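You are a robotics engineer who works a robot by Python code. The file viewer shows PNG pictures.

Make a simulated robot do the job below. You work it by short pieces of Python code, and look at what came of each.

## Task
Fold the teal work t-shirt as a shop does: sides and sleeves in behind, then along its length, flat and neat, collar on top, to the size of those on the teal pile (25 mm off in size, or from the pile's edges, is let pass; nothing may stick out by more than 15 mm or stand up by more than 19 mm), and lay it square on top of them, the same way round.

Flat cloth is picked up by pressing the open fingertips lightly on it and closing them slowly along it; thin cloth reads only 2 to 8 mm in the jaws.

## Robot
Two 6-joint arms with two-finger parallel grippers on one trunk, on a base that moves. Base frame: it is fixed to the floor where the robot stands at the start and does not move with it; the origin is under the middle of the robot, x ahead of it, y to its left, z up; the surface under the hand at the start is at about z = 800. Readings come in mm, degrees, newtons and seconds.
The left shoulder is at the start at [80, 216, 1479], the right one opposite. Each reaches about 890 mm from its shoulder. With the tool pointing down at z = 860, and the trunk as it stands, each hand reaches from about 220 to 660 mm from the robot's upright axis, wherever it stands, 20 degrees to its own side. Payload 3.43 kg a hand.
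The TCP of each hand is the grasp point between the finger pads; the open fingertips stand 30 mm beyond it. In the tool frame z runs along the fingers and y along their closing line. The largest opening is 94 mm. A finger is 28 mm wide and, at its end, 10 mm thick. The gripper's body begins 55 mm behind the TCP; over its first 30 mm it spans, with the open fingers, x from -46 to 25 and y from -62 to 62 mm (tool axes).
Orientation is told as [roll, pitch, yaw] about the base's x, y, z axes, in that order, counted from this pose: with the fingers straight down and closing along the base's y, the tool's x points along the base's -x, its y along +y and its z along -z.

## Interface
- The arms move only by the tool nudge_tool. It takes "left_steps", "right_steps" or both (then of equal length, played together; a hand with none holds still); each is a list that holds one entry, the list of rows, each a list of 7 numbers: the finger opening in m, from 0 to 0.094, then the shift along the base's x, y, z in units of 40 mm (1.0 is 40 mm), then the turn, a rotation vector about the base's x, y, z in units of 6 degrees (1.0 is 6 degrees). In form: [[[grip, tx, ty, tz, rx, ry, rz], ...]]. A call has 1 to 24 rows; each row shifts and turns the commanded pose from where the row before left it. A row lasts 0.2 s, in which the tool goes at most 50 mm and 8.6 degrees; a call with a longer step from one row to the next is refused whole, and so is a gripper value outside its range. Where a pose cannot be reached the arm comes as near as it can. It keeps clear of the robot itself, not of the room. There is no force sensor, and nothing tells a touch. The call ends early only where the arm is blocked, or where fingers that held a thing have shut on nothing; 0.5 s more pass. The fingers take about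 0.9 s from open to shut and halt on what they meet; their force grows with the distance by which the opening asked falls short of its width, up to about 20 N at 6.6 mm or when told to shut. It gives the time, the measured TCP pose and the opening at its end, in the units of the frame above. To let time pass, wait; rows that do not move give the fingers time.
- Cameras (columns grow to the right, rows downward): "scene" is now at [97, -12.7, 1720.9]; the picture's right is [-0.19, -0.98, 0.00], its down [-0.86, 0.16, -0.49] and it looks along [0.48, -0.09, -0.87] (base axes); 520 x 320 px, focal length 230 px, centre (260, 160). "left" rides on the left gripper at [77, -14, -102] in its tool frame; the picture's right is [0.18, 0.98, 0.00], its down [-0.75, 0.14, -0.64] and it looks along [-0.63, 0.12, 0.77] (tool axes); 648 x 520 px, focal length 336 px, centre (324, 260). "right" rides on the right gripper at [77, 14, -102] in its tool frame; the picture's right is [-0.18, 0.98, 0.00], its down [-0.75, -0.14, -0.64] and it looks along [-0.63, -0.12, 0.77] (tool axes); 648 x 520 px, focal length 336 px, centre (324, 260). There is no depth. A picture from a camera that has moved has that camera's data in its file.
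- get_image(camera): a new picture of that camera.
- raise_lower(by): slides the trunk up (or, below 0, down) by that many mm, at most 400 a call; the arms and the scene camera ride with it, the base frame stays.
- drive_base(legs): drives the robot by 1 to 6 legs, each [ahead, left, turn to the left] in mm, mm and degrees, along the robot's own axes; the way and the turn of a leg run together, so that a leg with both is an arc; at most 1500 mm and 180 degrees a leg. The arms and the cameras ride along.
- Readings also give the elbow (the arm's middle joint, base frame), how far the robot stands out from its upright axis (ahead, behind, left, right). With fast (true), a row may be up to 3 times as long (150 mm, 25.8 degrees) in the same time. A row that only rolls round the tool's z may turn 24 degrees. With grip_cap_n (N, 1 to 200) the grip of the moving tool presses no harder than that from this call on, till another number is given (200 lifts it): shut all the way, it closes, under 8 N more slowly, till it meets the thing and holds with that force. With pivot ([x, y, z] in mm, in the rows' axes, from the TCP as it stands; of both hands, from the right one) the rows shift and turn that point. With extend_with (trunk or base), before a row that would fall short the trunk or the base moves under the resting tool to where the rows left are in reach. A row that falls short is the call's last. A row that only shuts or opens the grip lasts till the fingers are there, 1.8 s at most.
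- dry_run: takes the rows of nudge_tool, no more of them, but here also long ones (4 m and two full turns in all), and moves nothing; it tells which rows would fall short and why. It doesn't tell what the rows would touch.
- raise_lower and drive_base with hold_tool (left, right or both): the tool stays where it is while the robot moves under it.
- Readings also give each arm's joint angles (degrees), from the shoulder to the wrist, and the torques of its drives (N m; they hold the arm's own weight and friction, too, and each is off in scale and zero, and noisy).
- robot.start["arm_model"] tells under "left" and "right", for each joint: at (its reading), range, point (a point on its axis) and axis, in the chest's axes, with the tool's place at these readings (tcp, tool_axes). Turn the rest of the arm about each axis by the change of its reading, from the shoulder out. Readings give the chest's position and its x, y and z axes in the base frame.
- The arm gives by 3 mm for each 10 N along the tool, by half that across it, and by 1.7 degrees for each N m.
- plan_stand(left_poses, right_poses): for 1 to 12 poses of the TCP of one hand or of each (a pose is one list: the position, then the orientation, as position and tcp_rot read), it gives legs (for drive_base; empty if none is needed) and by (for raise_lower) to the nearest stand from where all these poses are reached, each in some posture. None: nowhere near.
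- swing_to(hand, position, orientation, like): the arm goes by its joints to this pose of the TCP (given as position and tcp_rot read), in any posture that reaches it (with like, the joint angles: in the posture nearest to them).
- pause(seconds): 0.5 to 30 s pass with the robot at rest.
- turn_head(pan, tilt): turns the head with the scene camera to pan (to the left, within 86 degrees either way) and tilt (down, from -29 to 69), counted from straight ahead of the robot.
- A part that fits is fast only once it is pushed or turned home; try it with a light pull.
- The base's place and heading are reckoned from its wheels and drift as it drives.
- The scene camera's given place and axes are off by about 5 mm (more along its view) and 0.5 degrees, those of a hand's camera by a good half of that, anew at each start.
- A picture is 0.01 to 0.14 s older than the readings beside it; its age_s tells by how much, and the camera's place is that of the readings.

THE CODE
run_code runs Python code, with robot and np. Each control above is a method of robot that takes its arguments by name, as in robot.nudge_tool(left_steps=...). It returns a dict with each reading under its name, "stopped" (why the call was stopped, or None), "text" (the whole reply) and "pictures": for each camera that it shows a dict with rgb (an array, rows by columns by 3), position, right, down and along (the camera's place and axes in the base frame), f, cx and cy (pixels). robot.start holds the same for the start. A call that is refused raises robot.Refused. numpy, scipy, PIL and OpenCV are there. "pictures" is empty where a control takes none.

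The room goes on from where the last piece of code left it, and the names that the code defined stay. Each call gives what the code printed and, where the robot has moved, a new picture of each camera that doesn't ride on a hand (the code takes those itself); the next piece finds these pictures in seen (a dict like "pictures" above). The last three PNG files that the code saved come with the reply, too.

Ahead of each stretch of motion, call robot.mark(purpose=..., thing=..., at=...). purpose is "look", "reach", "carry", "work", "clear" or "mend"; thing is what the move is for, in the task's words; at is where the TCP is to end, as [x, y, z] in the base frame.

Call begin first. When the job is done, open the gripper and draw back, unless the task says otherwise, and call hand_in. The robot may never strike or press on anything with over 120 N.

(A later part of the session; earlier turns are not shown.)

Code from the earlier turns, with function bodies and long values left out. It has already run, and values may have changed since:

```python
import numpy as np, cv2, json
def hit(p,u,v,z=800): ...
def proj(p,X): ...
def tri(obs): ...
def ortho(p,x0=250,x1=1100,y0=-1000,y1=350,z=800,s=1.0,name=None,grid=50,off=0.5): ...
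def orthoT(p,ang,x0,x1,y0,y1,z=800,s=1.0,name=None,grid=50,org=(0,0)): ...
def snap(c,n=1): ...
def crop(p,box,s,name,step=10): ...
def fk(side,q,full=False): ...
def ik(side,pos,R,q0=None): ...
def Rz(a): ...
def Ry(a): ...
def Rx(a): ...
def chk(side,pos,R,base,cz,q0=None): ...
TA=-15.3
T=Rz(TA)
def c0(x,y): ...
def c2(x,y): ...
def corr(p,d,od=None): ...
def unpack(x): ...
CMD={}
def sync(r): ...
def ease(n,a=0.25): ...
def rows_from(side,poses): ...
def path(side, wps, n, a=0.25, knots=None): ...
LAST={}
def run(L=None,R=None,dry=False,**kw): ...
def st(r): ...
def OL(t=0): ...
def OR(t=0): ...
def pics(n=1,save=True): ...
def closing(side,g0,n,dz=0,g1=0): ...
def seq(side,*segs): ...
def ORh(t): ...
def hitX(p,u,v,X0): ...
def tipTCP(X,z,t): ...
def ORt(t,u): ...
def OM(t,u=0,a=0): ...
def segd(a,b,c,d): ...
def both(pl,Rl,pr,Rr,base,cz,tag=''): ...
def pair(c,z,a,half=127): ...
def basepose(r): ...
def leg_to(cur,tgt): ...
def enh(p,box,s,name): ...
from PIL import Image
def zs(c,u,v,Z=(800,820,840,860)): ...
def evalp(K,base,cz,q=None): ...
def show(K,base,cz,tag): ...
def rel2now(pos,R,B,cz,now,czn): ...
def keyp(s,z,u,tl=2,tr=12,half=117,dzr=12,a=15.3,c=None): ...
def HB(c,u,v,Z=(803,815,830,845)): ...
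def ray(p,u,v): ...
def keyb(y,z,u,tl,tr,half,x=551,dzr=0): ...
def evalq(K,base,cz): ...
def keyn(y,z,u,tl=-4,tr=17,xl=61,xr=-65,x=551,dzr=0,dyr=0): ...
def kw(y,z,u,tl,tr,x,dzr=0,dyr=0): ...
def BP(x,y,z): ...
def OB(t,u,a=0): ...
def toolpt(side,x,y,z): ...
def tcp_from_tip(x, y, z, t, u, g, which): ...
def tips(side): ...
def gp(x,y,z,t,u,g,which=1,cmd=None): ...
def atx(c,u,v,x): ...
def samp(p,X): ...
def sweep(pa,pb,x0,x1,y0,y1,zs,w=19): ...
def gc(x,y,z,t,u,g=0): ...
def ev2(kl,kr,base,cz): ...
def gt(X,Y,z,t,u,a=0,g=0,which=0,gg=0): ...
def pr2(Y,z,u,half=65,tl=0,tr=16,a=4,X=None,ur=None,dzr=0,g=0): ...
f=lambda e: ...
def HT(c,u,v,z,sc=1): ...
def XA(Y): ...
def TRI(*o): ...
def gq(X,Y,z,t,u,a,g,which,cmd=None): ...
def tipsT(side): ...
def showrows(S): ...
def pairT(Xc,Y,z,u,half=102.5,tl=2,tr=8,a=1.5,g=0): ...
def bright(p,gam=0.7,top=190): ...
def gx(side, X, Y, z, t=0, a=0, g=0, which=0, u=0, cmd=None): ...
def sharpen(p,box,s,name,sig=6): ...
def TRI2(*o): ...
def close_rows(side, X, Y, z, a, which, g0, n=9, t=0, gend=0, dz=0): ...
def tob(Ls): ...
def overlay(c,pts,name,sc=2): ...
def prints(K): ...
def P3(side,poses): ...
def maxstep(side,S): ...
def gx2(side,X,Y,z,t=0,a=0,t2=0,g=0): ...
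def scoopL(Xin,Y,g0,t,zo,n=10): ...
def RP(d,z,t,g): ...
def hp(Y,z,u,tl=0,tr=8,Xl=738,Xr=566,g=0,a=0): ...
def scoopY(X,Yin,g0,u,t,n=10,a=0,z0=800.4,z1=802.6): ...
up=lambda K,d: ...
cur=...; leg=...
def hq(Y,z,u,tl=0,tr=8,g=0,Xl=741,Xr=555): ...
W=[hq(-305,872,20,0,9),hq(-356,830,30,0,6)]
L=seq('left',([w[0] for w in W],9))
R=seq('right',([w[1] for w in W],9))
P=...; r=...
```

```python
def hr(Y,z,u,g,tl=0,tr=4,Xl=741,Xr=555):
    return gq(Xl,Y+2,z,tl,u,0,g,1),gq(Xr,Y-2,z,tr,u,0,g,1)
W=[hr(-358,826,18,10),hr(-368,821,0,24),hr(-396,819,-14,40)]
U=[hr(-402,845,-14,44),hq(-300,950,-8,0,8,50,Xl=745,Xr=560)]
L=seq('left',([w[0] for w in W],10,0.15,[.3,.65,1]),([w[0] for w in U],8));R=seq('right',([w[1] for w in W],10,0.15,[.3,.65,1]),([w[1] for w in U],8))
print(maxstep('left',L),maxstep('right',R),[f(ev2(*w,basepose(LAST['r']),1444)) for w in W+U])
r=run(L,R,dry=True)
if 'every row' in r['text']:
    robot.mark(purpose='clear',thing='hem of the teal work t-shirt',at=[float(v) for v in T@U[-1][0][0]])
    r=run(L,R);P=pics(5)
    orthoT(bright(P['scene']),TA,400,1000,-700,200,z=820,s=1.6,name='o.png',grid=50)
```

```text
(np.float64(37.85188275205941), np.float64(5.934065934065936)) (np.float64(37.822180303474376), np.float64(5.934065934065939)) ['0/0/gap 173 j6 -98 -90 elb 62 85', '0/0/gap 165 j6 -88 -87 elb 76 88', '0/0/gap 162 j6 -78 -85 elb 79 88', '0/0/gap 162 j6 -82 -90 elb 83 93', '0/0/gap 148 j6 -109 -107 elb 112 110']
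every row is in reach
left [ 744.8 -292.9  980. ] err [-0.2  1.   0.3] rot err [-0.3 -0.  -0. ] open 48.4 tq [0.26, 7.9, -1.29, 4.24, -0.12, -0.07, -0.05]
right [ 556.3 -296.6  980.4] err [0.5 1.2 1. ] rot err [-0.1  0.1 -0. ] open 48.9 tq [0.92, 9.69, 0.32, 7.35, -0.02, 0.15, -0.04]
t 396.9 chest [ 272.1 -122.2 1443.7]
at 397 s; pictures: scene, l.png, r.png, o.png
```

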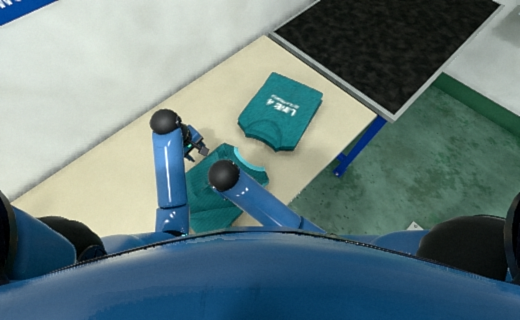

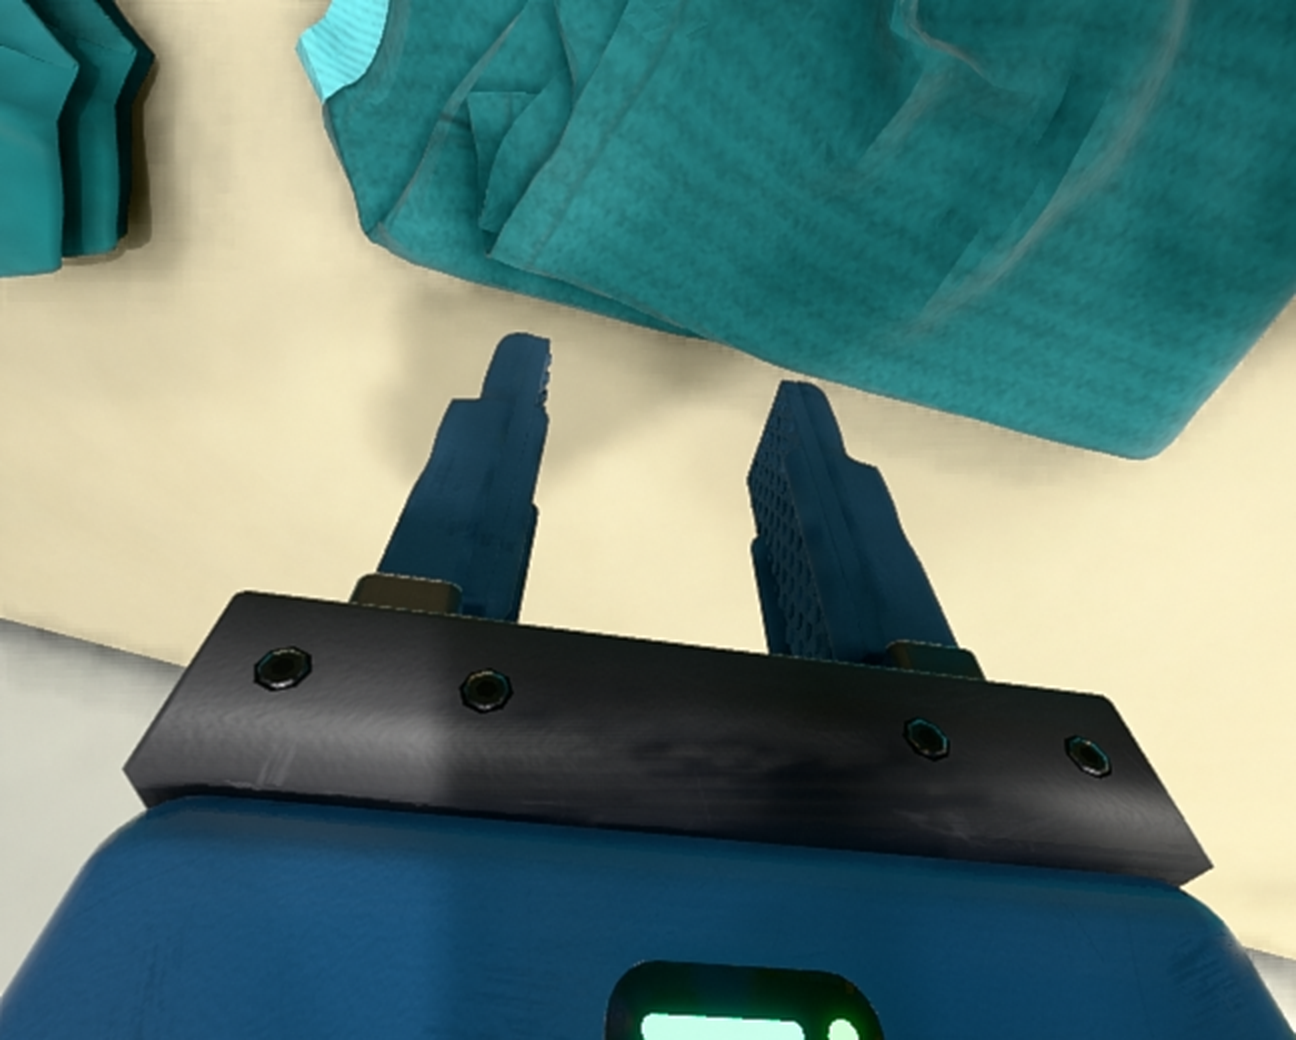

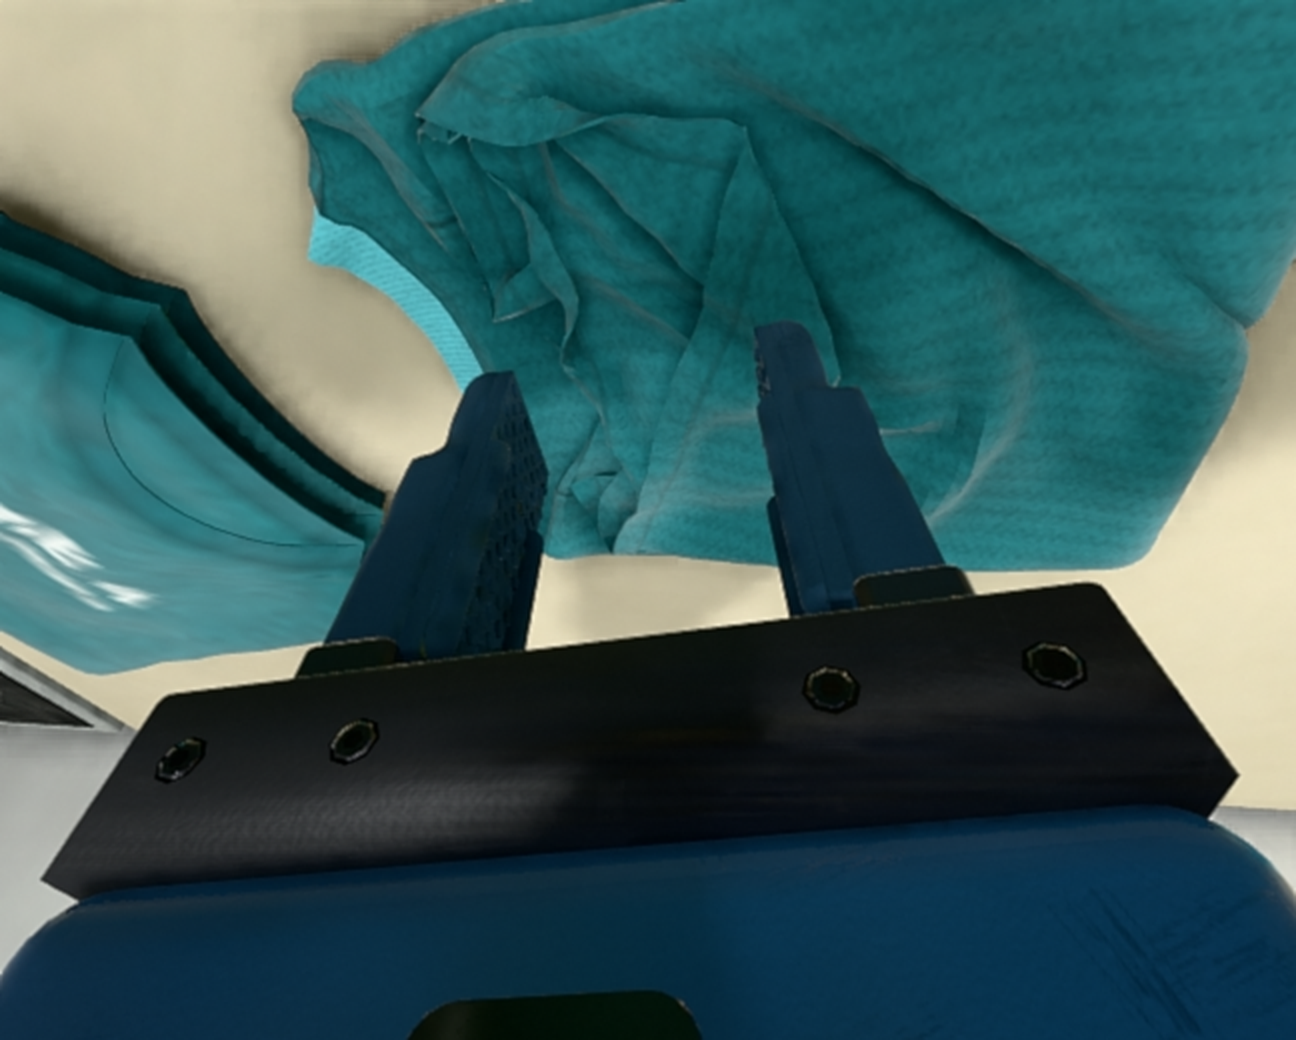

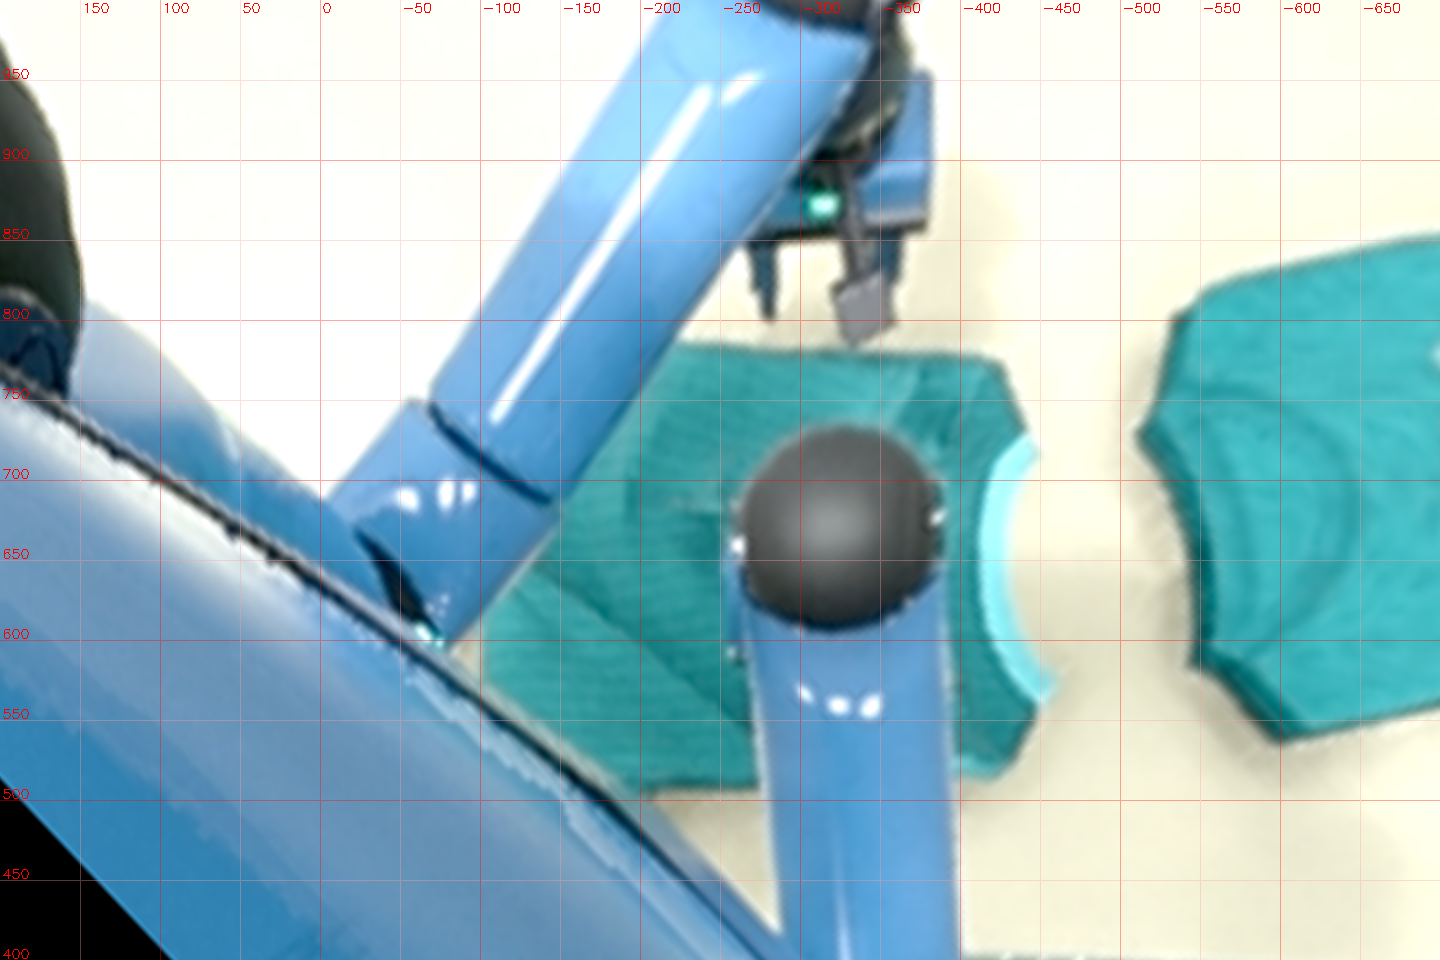

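```python
P=pics(8,save=False);Pi=P
orthoT(bright(P['right'],0.75,170),TA,480,830,-480,-60,z=824,s=3,name='or.png',grid=50)
orthoT(bright(P['left'],0.75,170),TA,480,830,-480,-60,z=824,s=3,name='ol.png',grid=50)
def toT(p):
    q=dict(p);q['position']=T.T@np.array(p['position'])
    for k in ['right','down','along']: q[k]=T.T@np.array(p[k])
    return q
xs,ys,Z,C=sweep(toT(P['left']),toT(P['right']),670,800,-440,-90,np.arange(800,856,1.),w=21)
np.set_printoptions(linewidth=220)
print('     ',' '.join(f'{int(y):4d}' for y in ys[::-20]))
for i in range(len(xs)-1,0,-12): print(int(xs[i]),' ',' '.join(f'{int(z-800):4d}' if c>.45 else '   .' for z,c in zip(Z[i,::-20],C[i,::-20])))
```

```text
-91 -111 -131 -151 -171 -191 -211 -231 -251 -271 -291 -311 -331 -351 -371 -391 -411 -431
799     14   30   30   31   31    .    .   39   45    .   21   53   27   20   19   54   13    .
787     33   32   32   32   33    .    .    .    .    .    .   22   19   15    .   47   17    .
775     36   32   32   32   33    .    .    .    .    .    .   11   20    .    .   13    1    .
763     36   18   33    7    6    .    .    .    .    .    .   40    5    .   18   15    1    .
751     19   16   30   25   22    .    .    .    .    .    .   22   43   22   19   13    .    .
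739     19   16   29   23   21   23    .    .    .    .    .   22   21   24   19    .    .    .
727     19    .   29   21   21   35    .    .    .    .    .    9   23   26   15    .    .    .
715      .    .   27   21   35   35    6    .    .    .    .   25   24   29   15    .    .    .
703      .    .   25   21   21   34    6    .    .    .    .   25    .    .   15    9    .    .
691      .   51    2   19   34   31    .    .    .    .   40    .    .    .    .    .    .    .
679      .    .   38   16   34   30    1    2    3    .    .    .    .    .    .    .    .    .
at 397 s; pictures: or.png, ol.png
```

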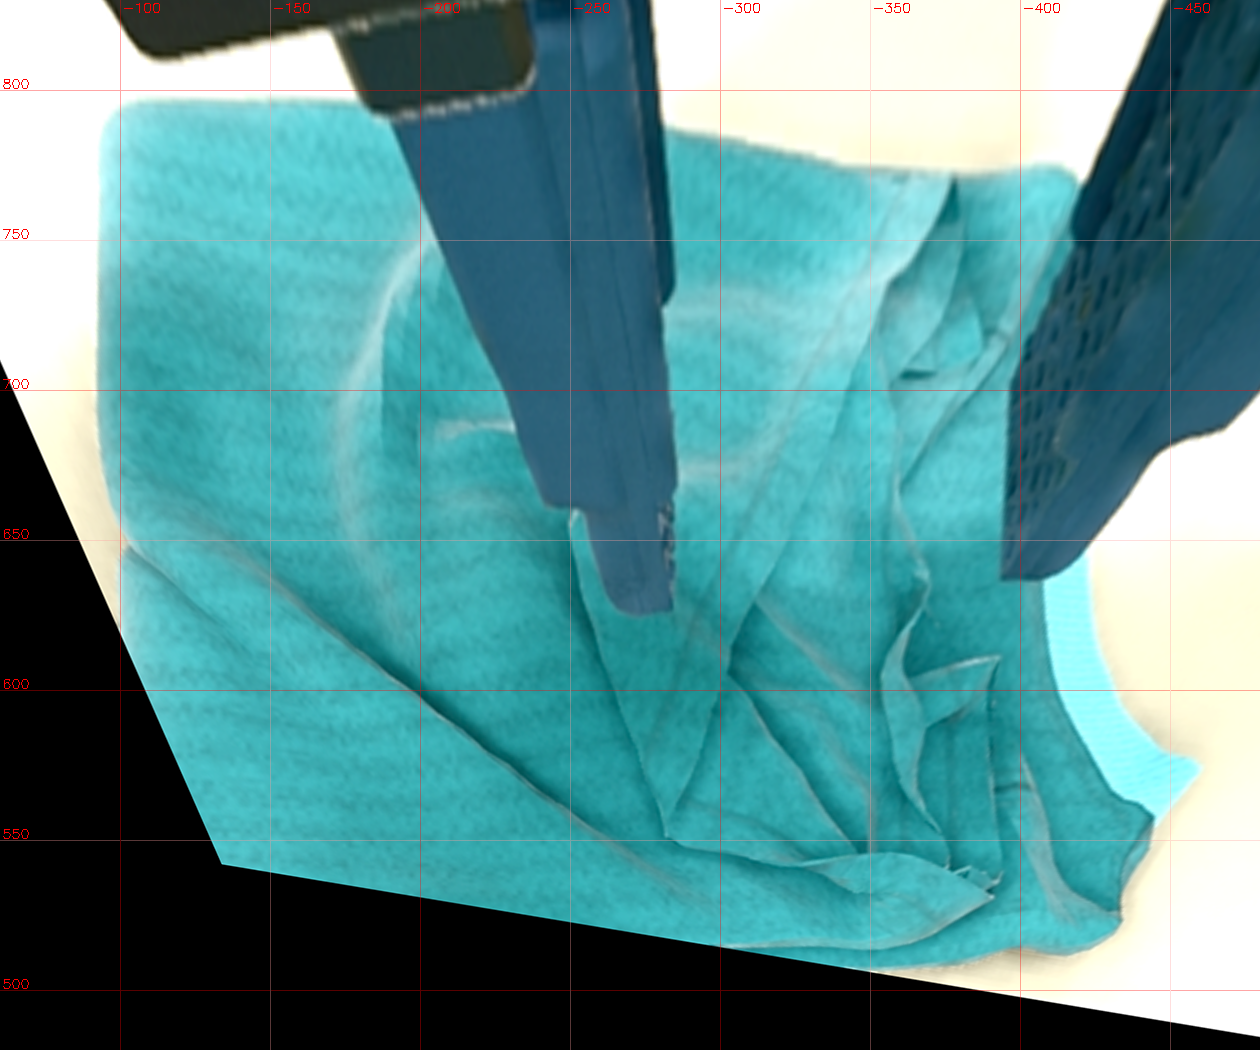

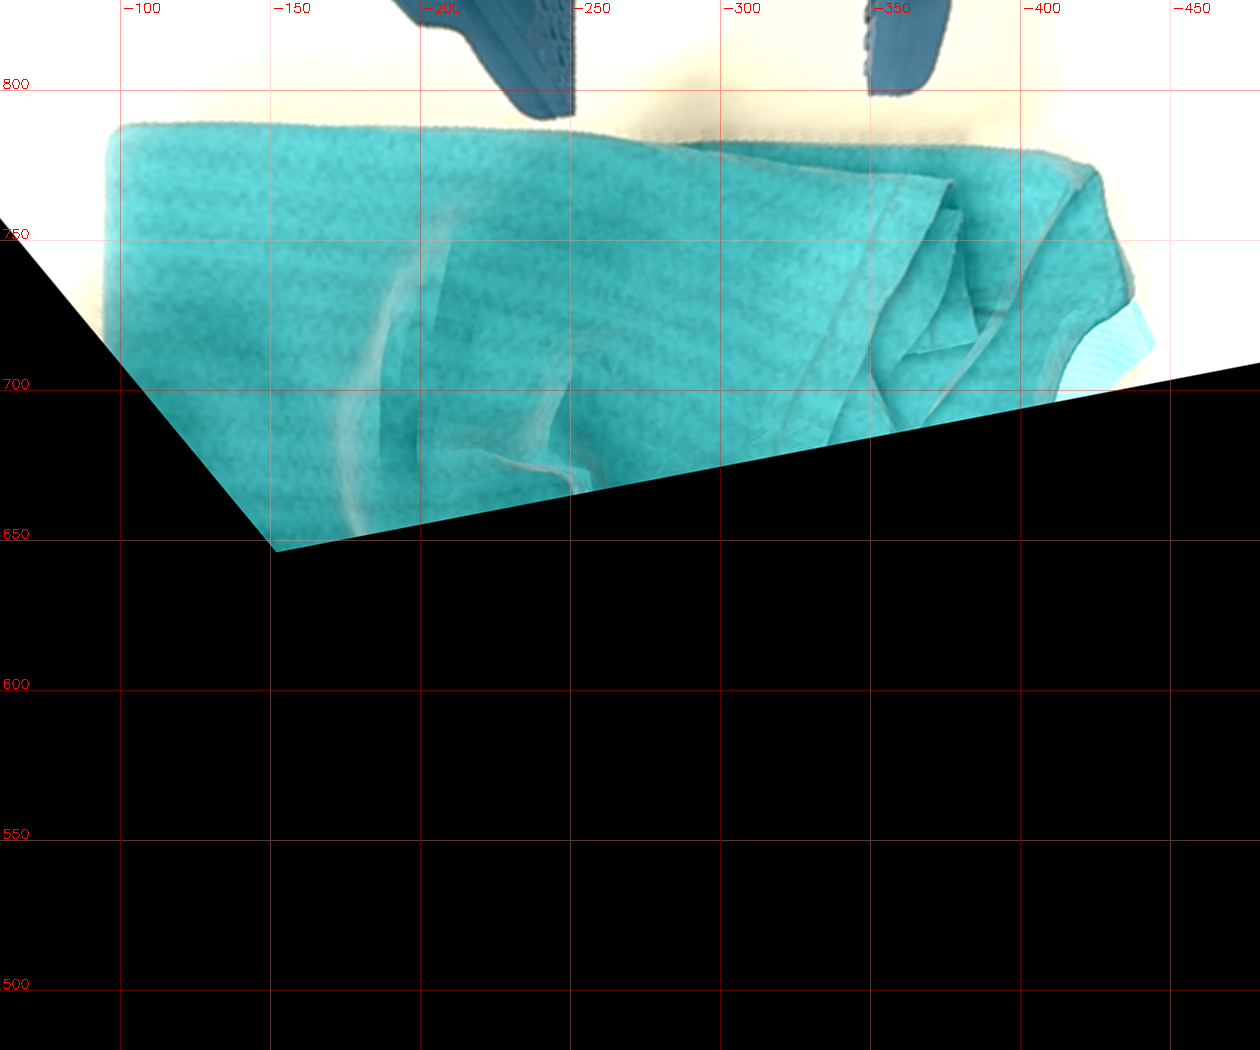

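```python
A0=gt(708,-333,850,0,0,0,0);A1=gt(708,-333,809,0,0,0,0);A2=gt(708,-366,808,0,0,0,0)
B0=gt(584,-285,850,14,0,0,0);B1=gt(584,-285,814.5,14,0,0,0);B2=gt(590,-368,812,14,0,0,0)
b=basepose(LAST['r']);print([f(ev2(x,y,b,1444)) for x,y in((A0,B0),(A1,B1),(A2,B2))])
L=seq('left',([A0,A1],10));R=seq('right',([B0,B1],10))
r=run(seq('left',([A0,A1],10),([A2],9)),seq('right',([B0,B1],10),([B2],9)),dry=True)
if 'every row' in r['text']:
    robot.mark(purpose='work',thing='smooth the hem of the teal work t-shirt',at=[float(v) for v in T@B2[0]])
    r=run(L,R);P=pics(3)
```

```text
['0/0/gap 115 j6 -96 -82 elb 93 95', '0/0/gap 118 j6 -89 -75 elb 85 88', '0/0/gap 146 j6 -88 -74 elb 80 87']
every row is in reach
left [ 707.9 -331.6  840.4] err [-0.1  1.4  1.4] rot err [-0.3 -0.   0.1] open 0.0 tq [-1.13, 6.72, -1.38, 3.99, -0.16, 0.09, 0.03]
right [ 576.7 -283.4  845.2] err [-0.   1.6  1.6] rot err [-0.2  0.1 -0.1] open 0.0 tq [-0.01, 7.3, 0.4, 6.87, 0.15, 0.1, 0.05]
t 399.3 chest [ 271.1 -121.5 1443.8]
at 400 s; pictures: scene, l.png, r.png
```

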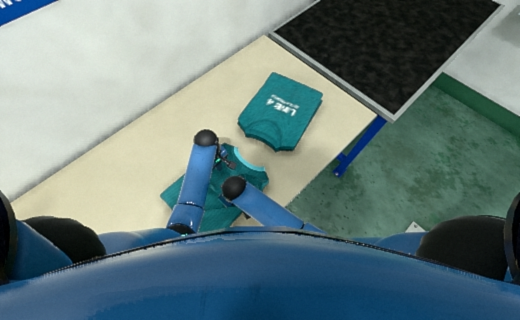

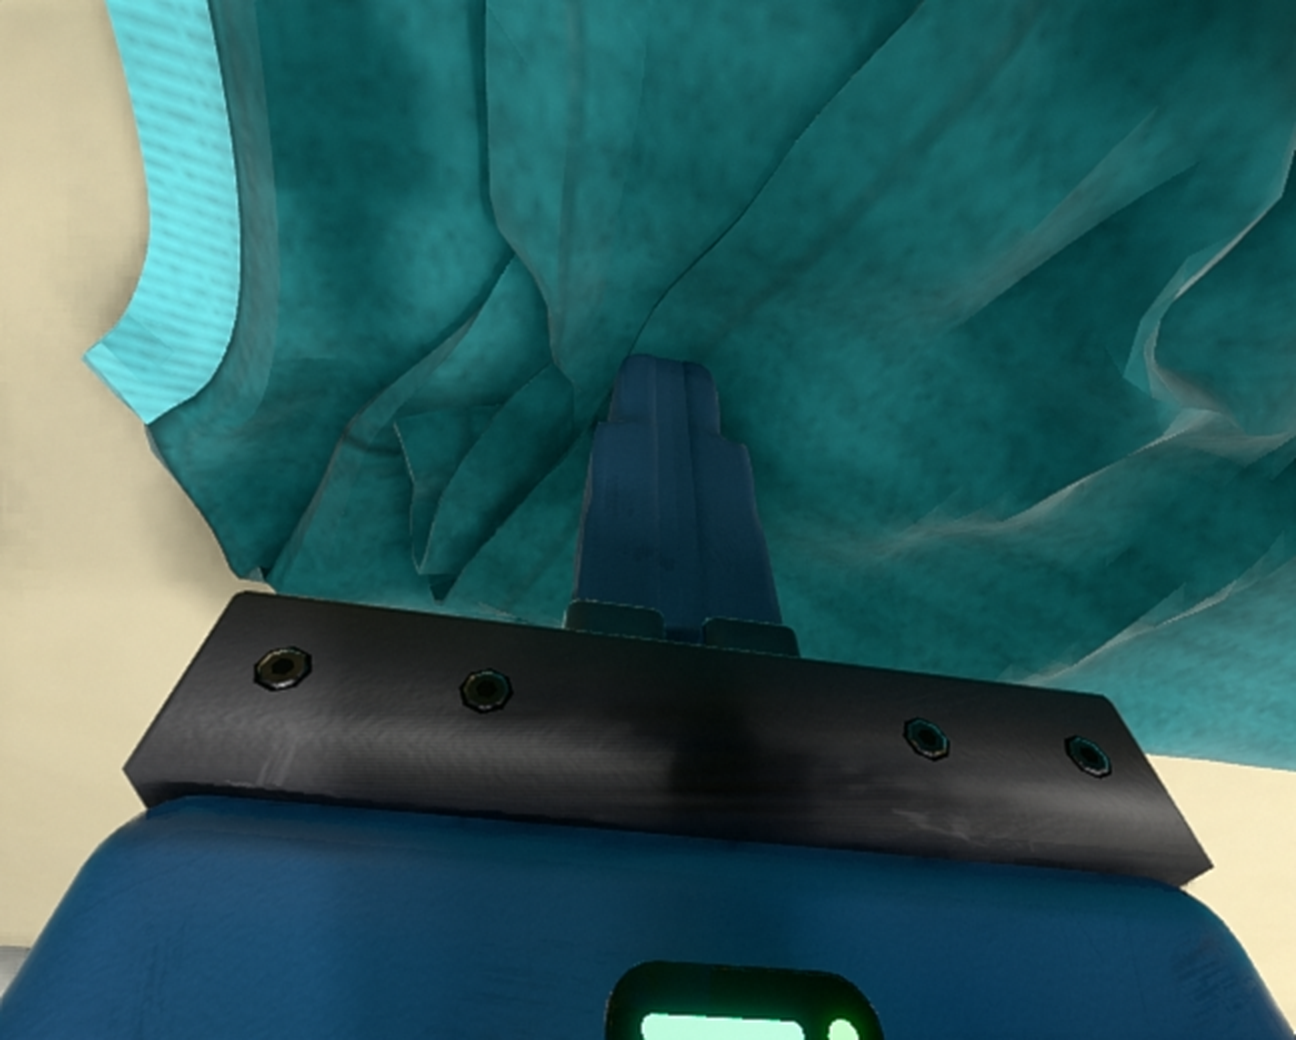

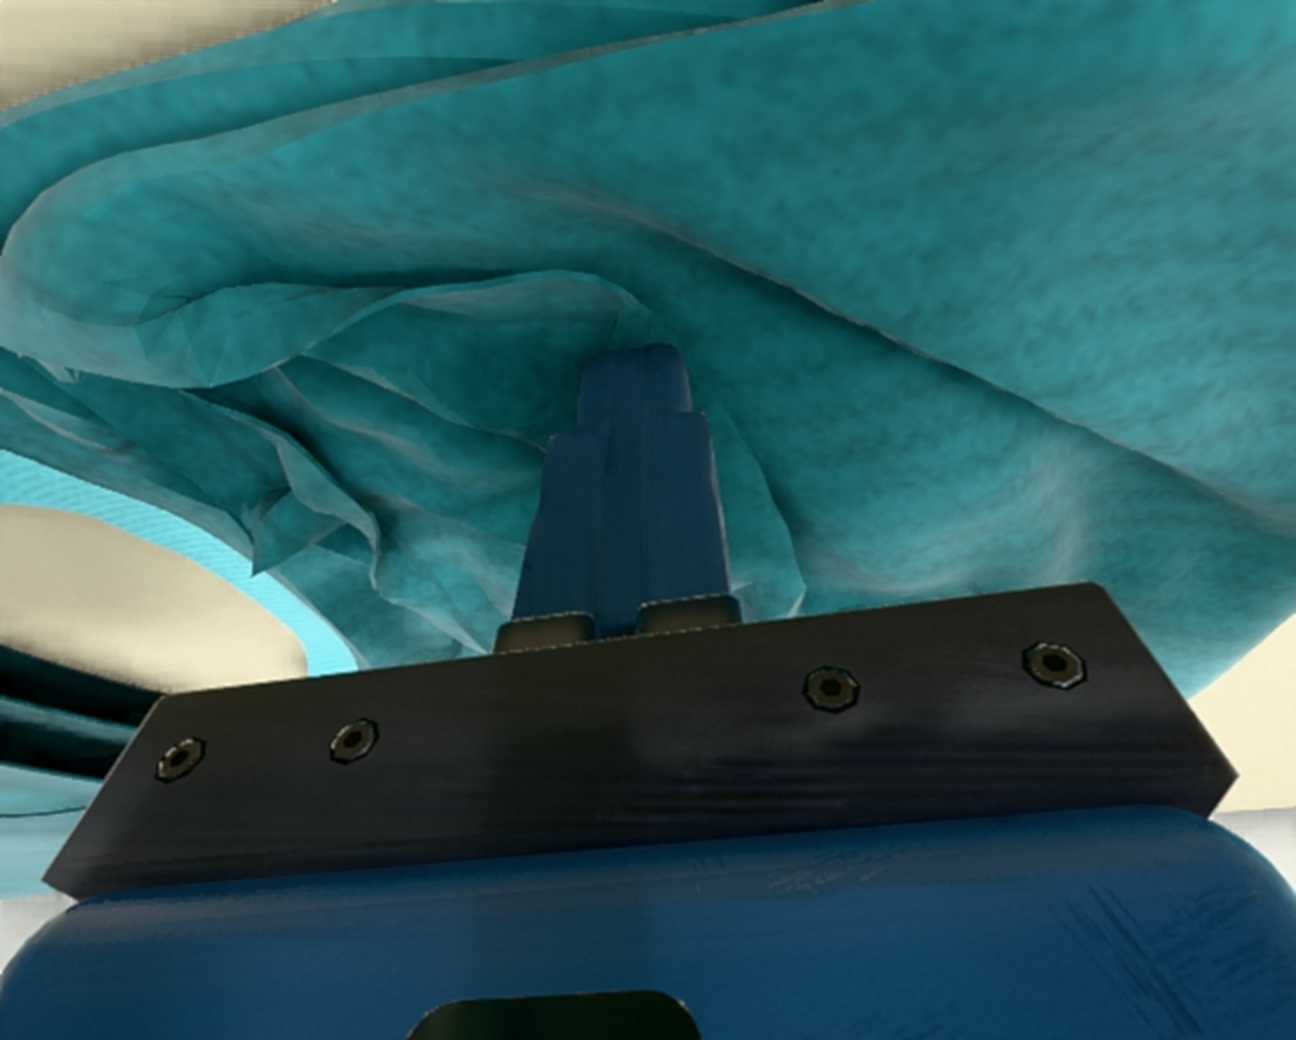

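```python
A2=gt(708,-366,808.5,0,0,0,0);B2=gt(586,-366,813,14,0,0,0)
L=seq('left',([A2],10));R=seq('right',([B2],10))
r=run(L,R);P=pics(3)
```

```text
left [ 707.9 -363.3  839.5] err [-0.1  2.7  1. ] rot err [-0.2 -0.   0.1] open 0.0 tq [-1.39, 8.78, -0.78, 4.32, 0.21, 0.47, -0.12]
right [ 578.1 -363.5  843.4] err [-0.6  2.5  1.3] rot err [ 0.1  0.1 -0.1] open 0.0 tq [1.5, 7.68, 0.48, 7.0, -0.66, 0.16, -0.03]
t 401.9 chest [ 271.5 -120.7 1443.7]
at 402 s; pictures: scene, l.png, r.png
```

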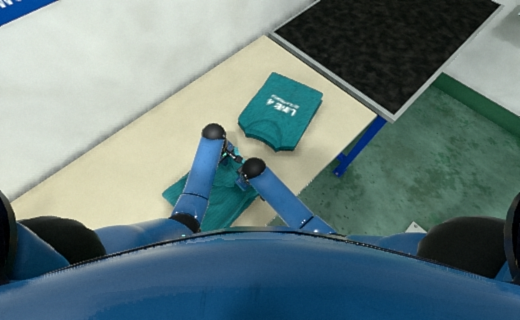

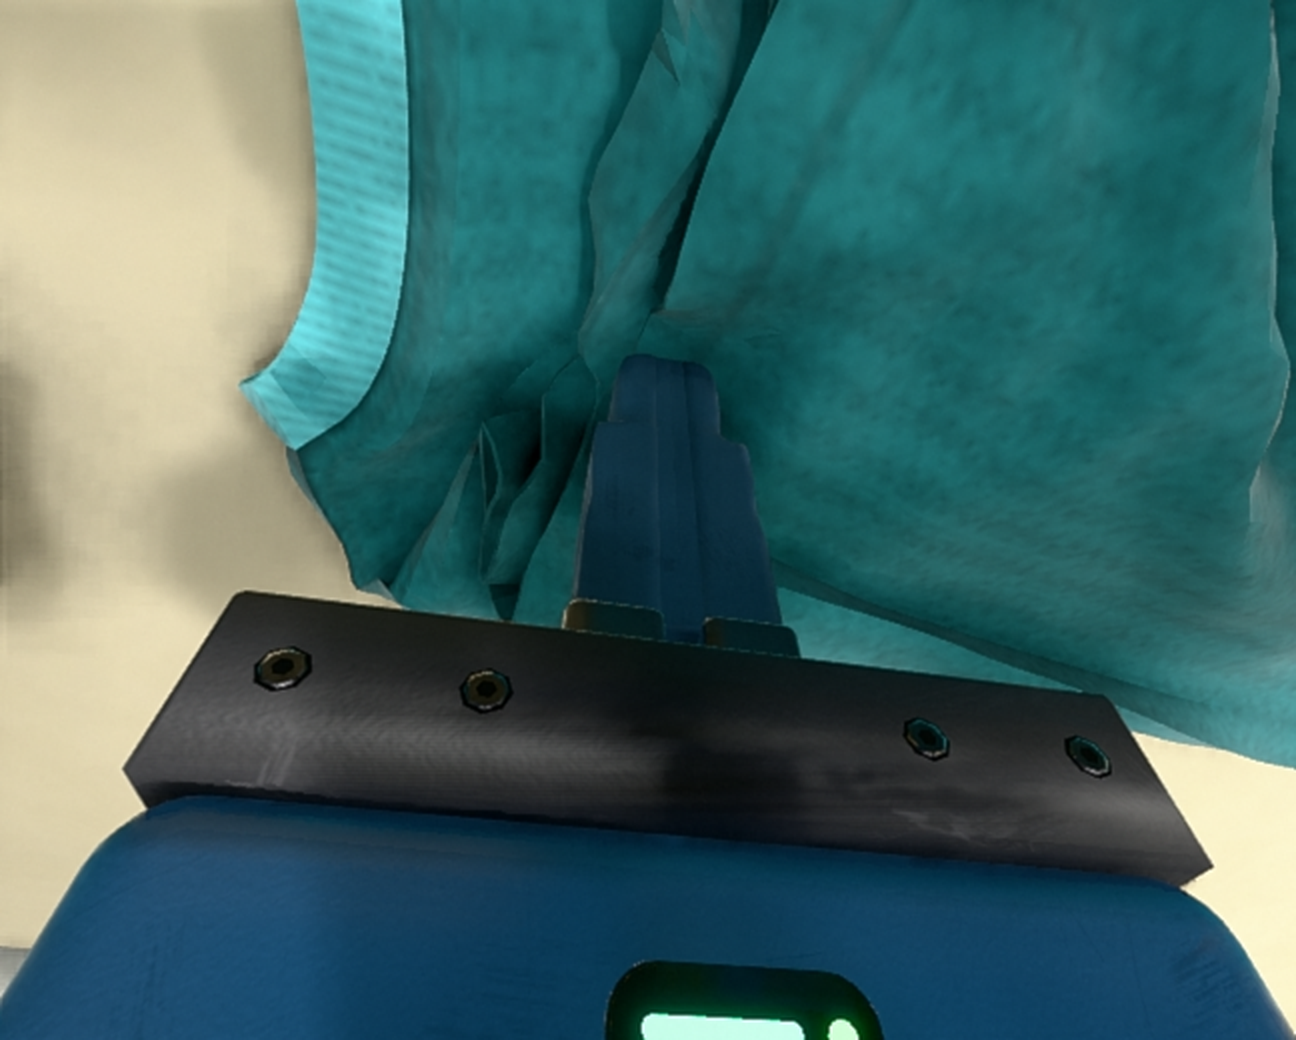

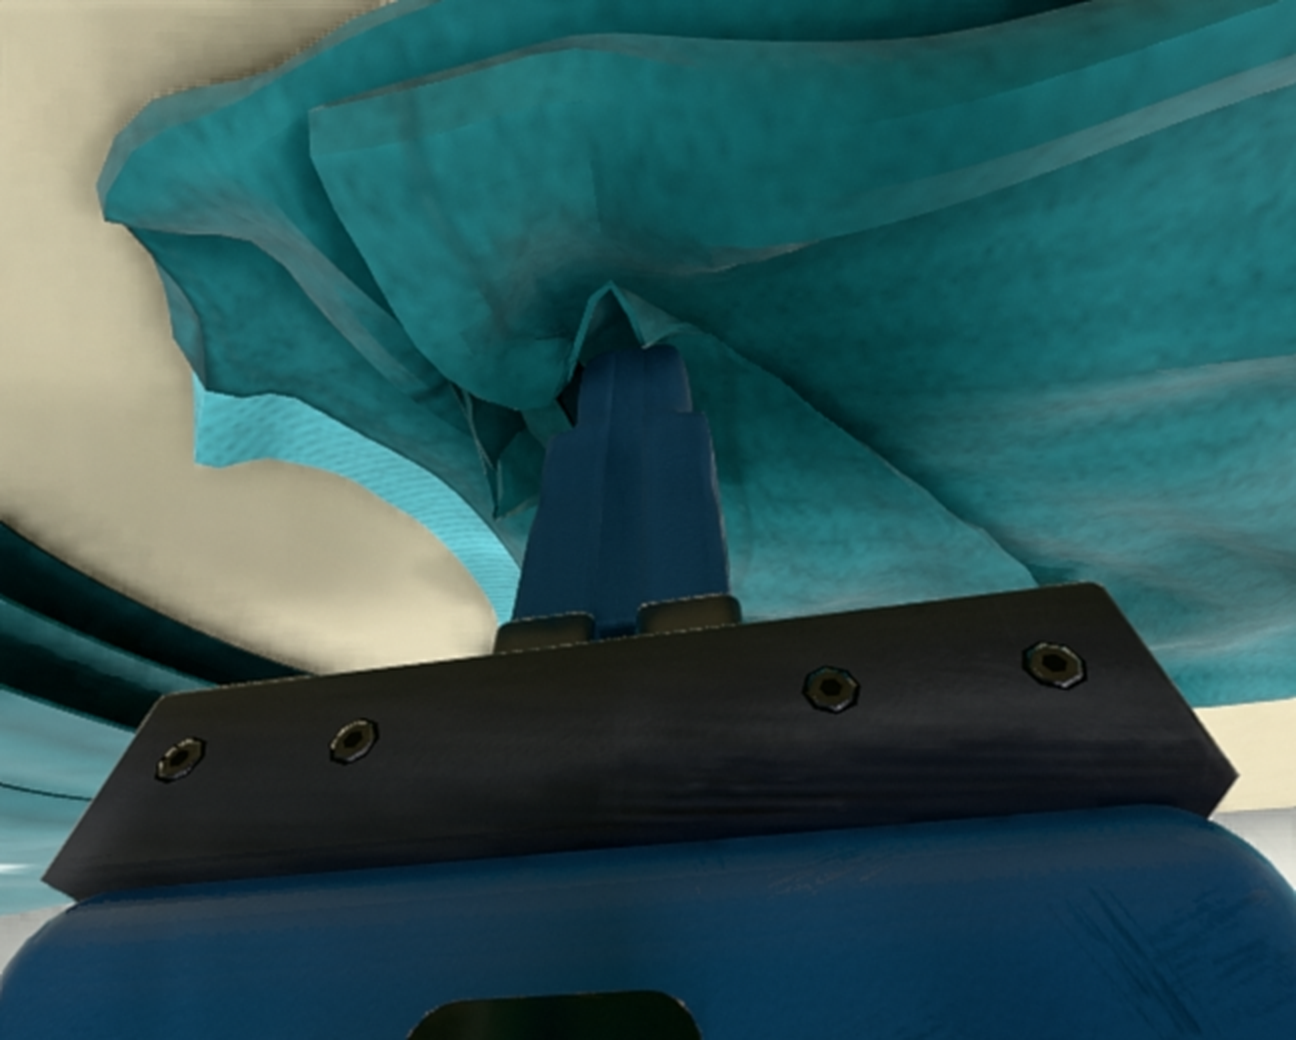

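```python
U0=(gt(708,-364,850,0,0,0,10),gt(586,-364,852,14,0,0,10));U1=(gt(700,-325,955,2,-8,0,60),gt(545,-325,960,6,-8,0,60))
L=seq('left',([U0[0],U1[0]],8));R=seq('right',([U0[1],U1[1]],8))
robot.mark(purpose='clear',thing='hem of the teal work t-shirt',at=[float(v) for v in T@U1[0][0]])
r=run(L,R,dry=True)
if 'every row' in r['text']:
    r=run(L,R);P=pics(8,save=False);Pj=P
    Image.fromarray(bright(P['right'],0.75,190)['rgb']).resize((1296,1040),Image.LANCZOS).save('r.png')
    Image.fromarray(bright(P['left'],0.75,190)['rgb']).resize((1296,1040),Image.LANCZOS).save('l.png')
    orthoT(bright(P['right'],0.75,170),TA,480,830,-480,-60,z=824,s=3,name='or.png',grid=50)
```

```text
every row is in reach
left [ 699.1 -318.4  984.8] err [0.1 2.4 0.1] rot err [-0.3 -0.  -0.1] open 60.6 tq [-0.95, 7.34, -0.85, 4.12, -0.03, 0.2, -0.02]
right [ 542.  -319.7  989.7] err [0.1 1.1 0.2] rot err [-0.2  0.1 -0.1] open 60.1 tq [0.73, 9.77, 0.36, 7.18, -0.05, 0.15, -0.02]
t 404.2 chest [ 271.9 -121.9 1443.7]
at 404 s; pictures: scene, r.png, l.png, or.png
```

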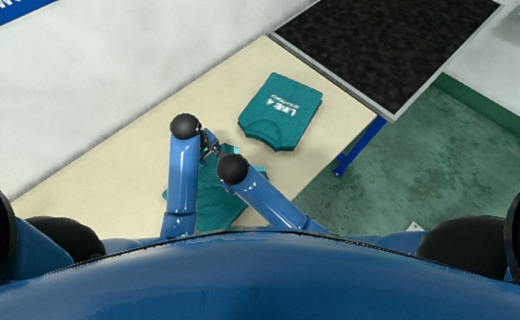

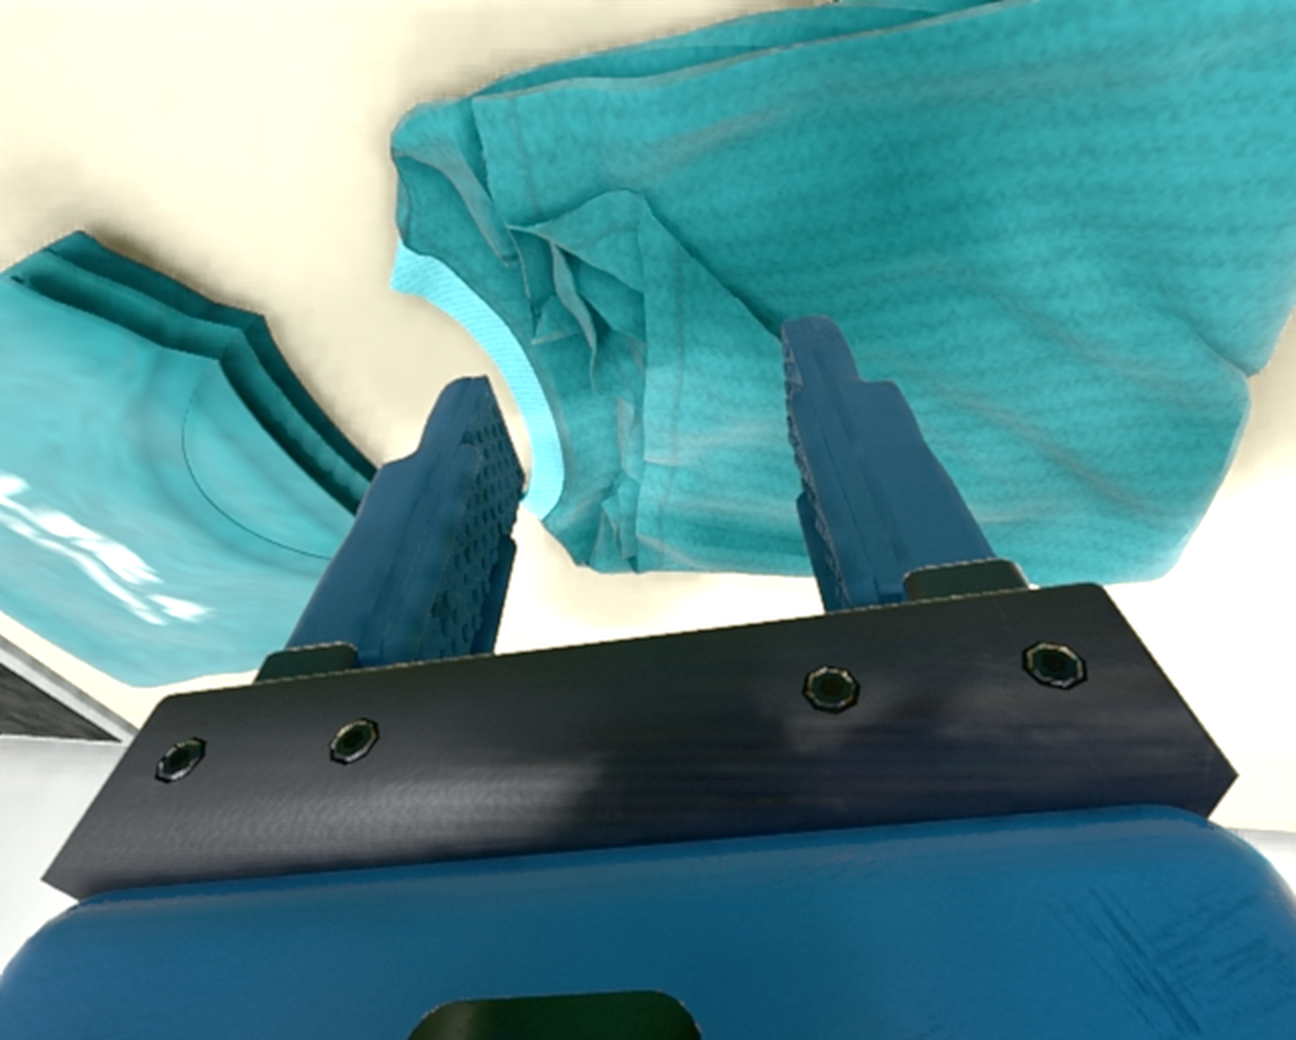

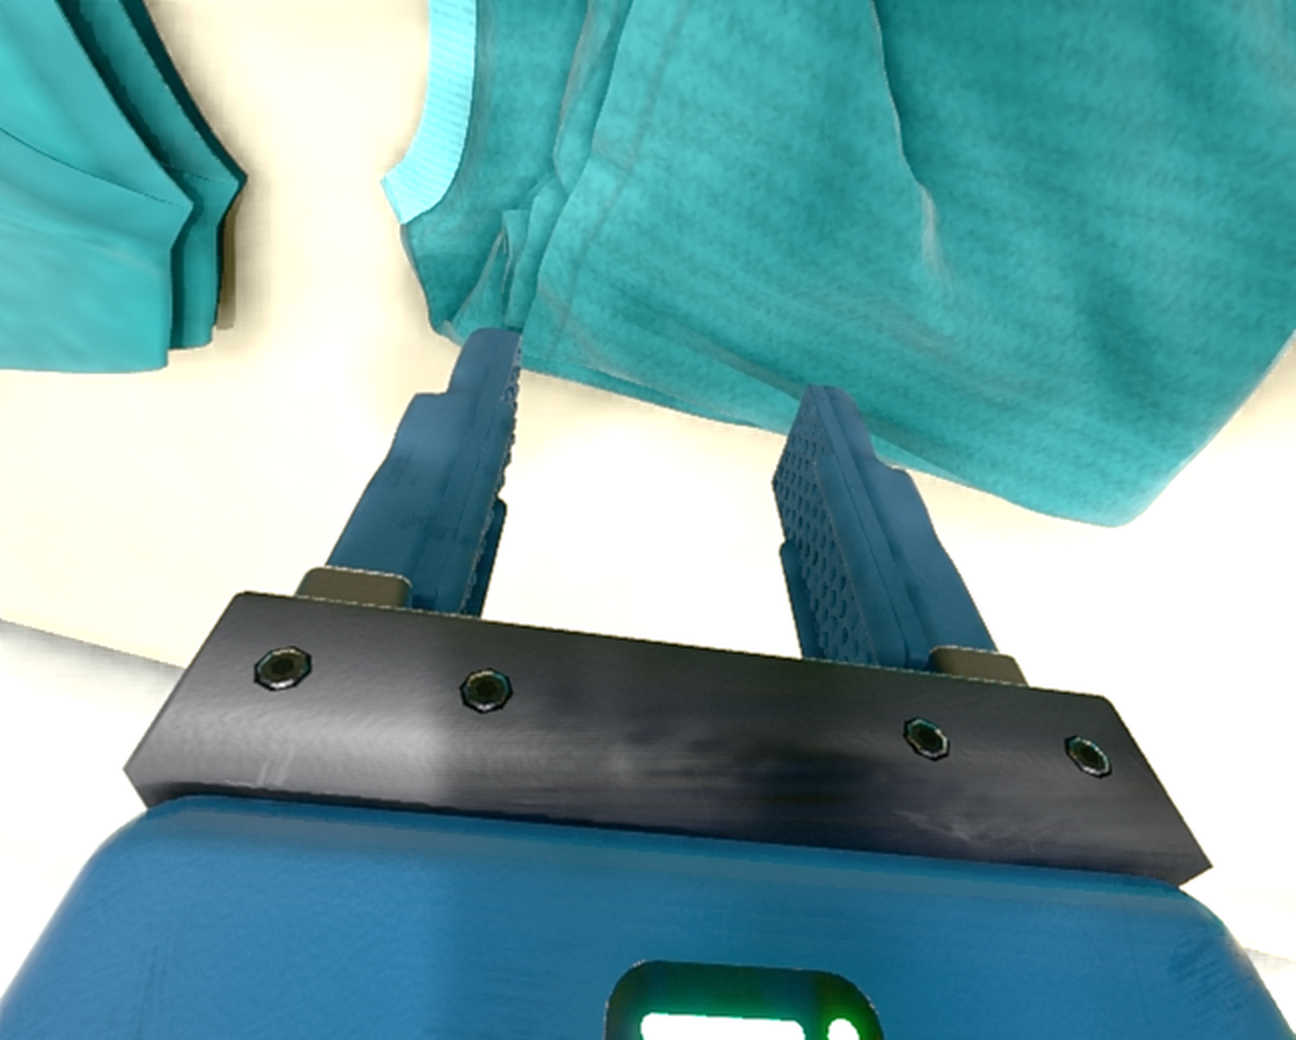

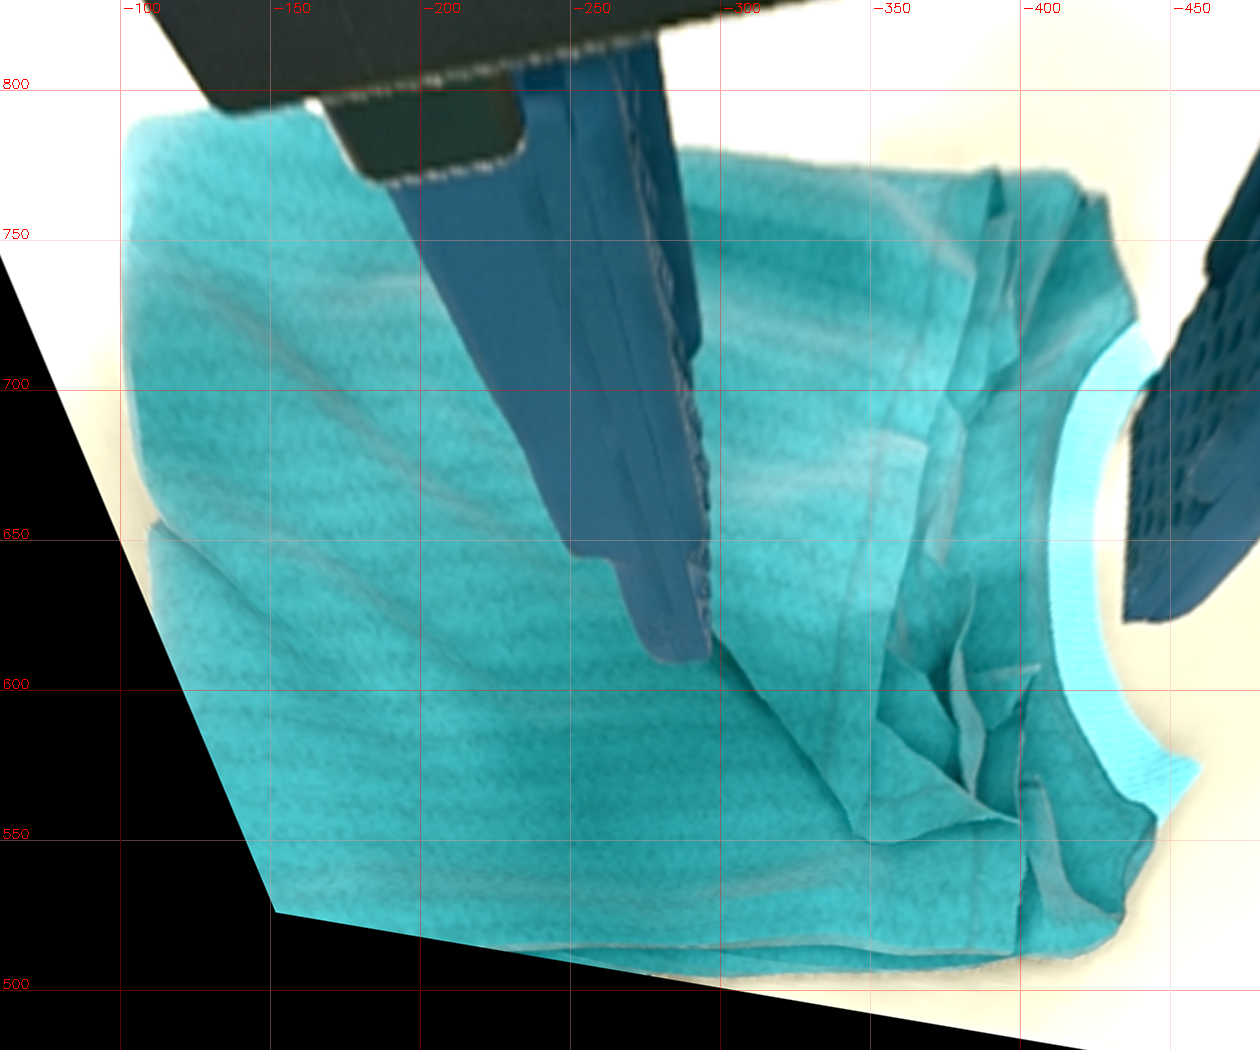

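```python
import inspect
P=pics(4)
Image.fromarray(bright(P['scene'],0.8,210)['rgb']).resize((1560,960),Image.LANCZOS).save('s.png')
print(basepose(LAST['r']), LAST['r']['text'])
```

```text
[ 270.7 -123.3  -46.3] time: 404.2
left_position: [590.3, -491.6, 984.8]
left_tcp_rot: [-8.3, -2.1, -15.1]
left_opening: 60.6
left_joint angles: [-4.3, -1.2, 0.0, 117.4, 3.8, -108.4, 52.5]
left_joint torques: [-0.95, 7.34, -0.85, 4.12, -0.03, 0.2, -0.02]
left_elbow: [470.0, -185.0, 1081.0]
right_position: [438.4, -451.4, 989.7]
right_tcp_rot: [-8.3, -5.9, -14.5]
right_opening: 60.1
right_joint angles: [-52.8, 2.4, 0.0, 114.1, -9.4, -111.1, 1.9]
right_joint torques: [0.73, 9.77, 0.36, 7.18, -0.05, 0.15, -0.02]
right_elbow: [129.0, -369.0, 1083.0]
left joints allow a turn about the tool's z of: [220.0, -120.0]
right joints allow a turn about the tool's z of: [170.0, -170.0]
trunk travel left (down, up): [-775.0, 65.0]
robot x, y, heading: [228.6, -190.4, -61.6]
stands out: [480.0, 390.0, 370.0, 360.0]
chest position: [230.1, -189.3, 1443.7]
chest axes: [[0.4702, -0.8825, -0.0002], [0.8825, 0.4702, 0.0], [0.0001, -0.0001, 1.0]]
head pan, tilt: [0.0, 66.0]
at 404 s; pictures: l.png, r.png, s.png
```

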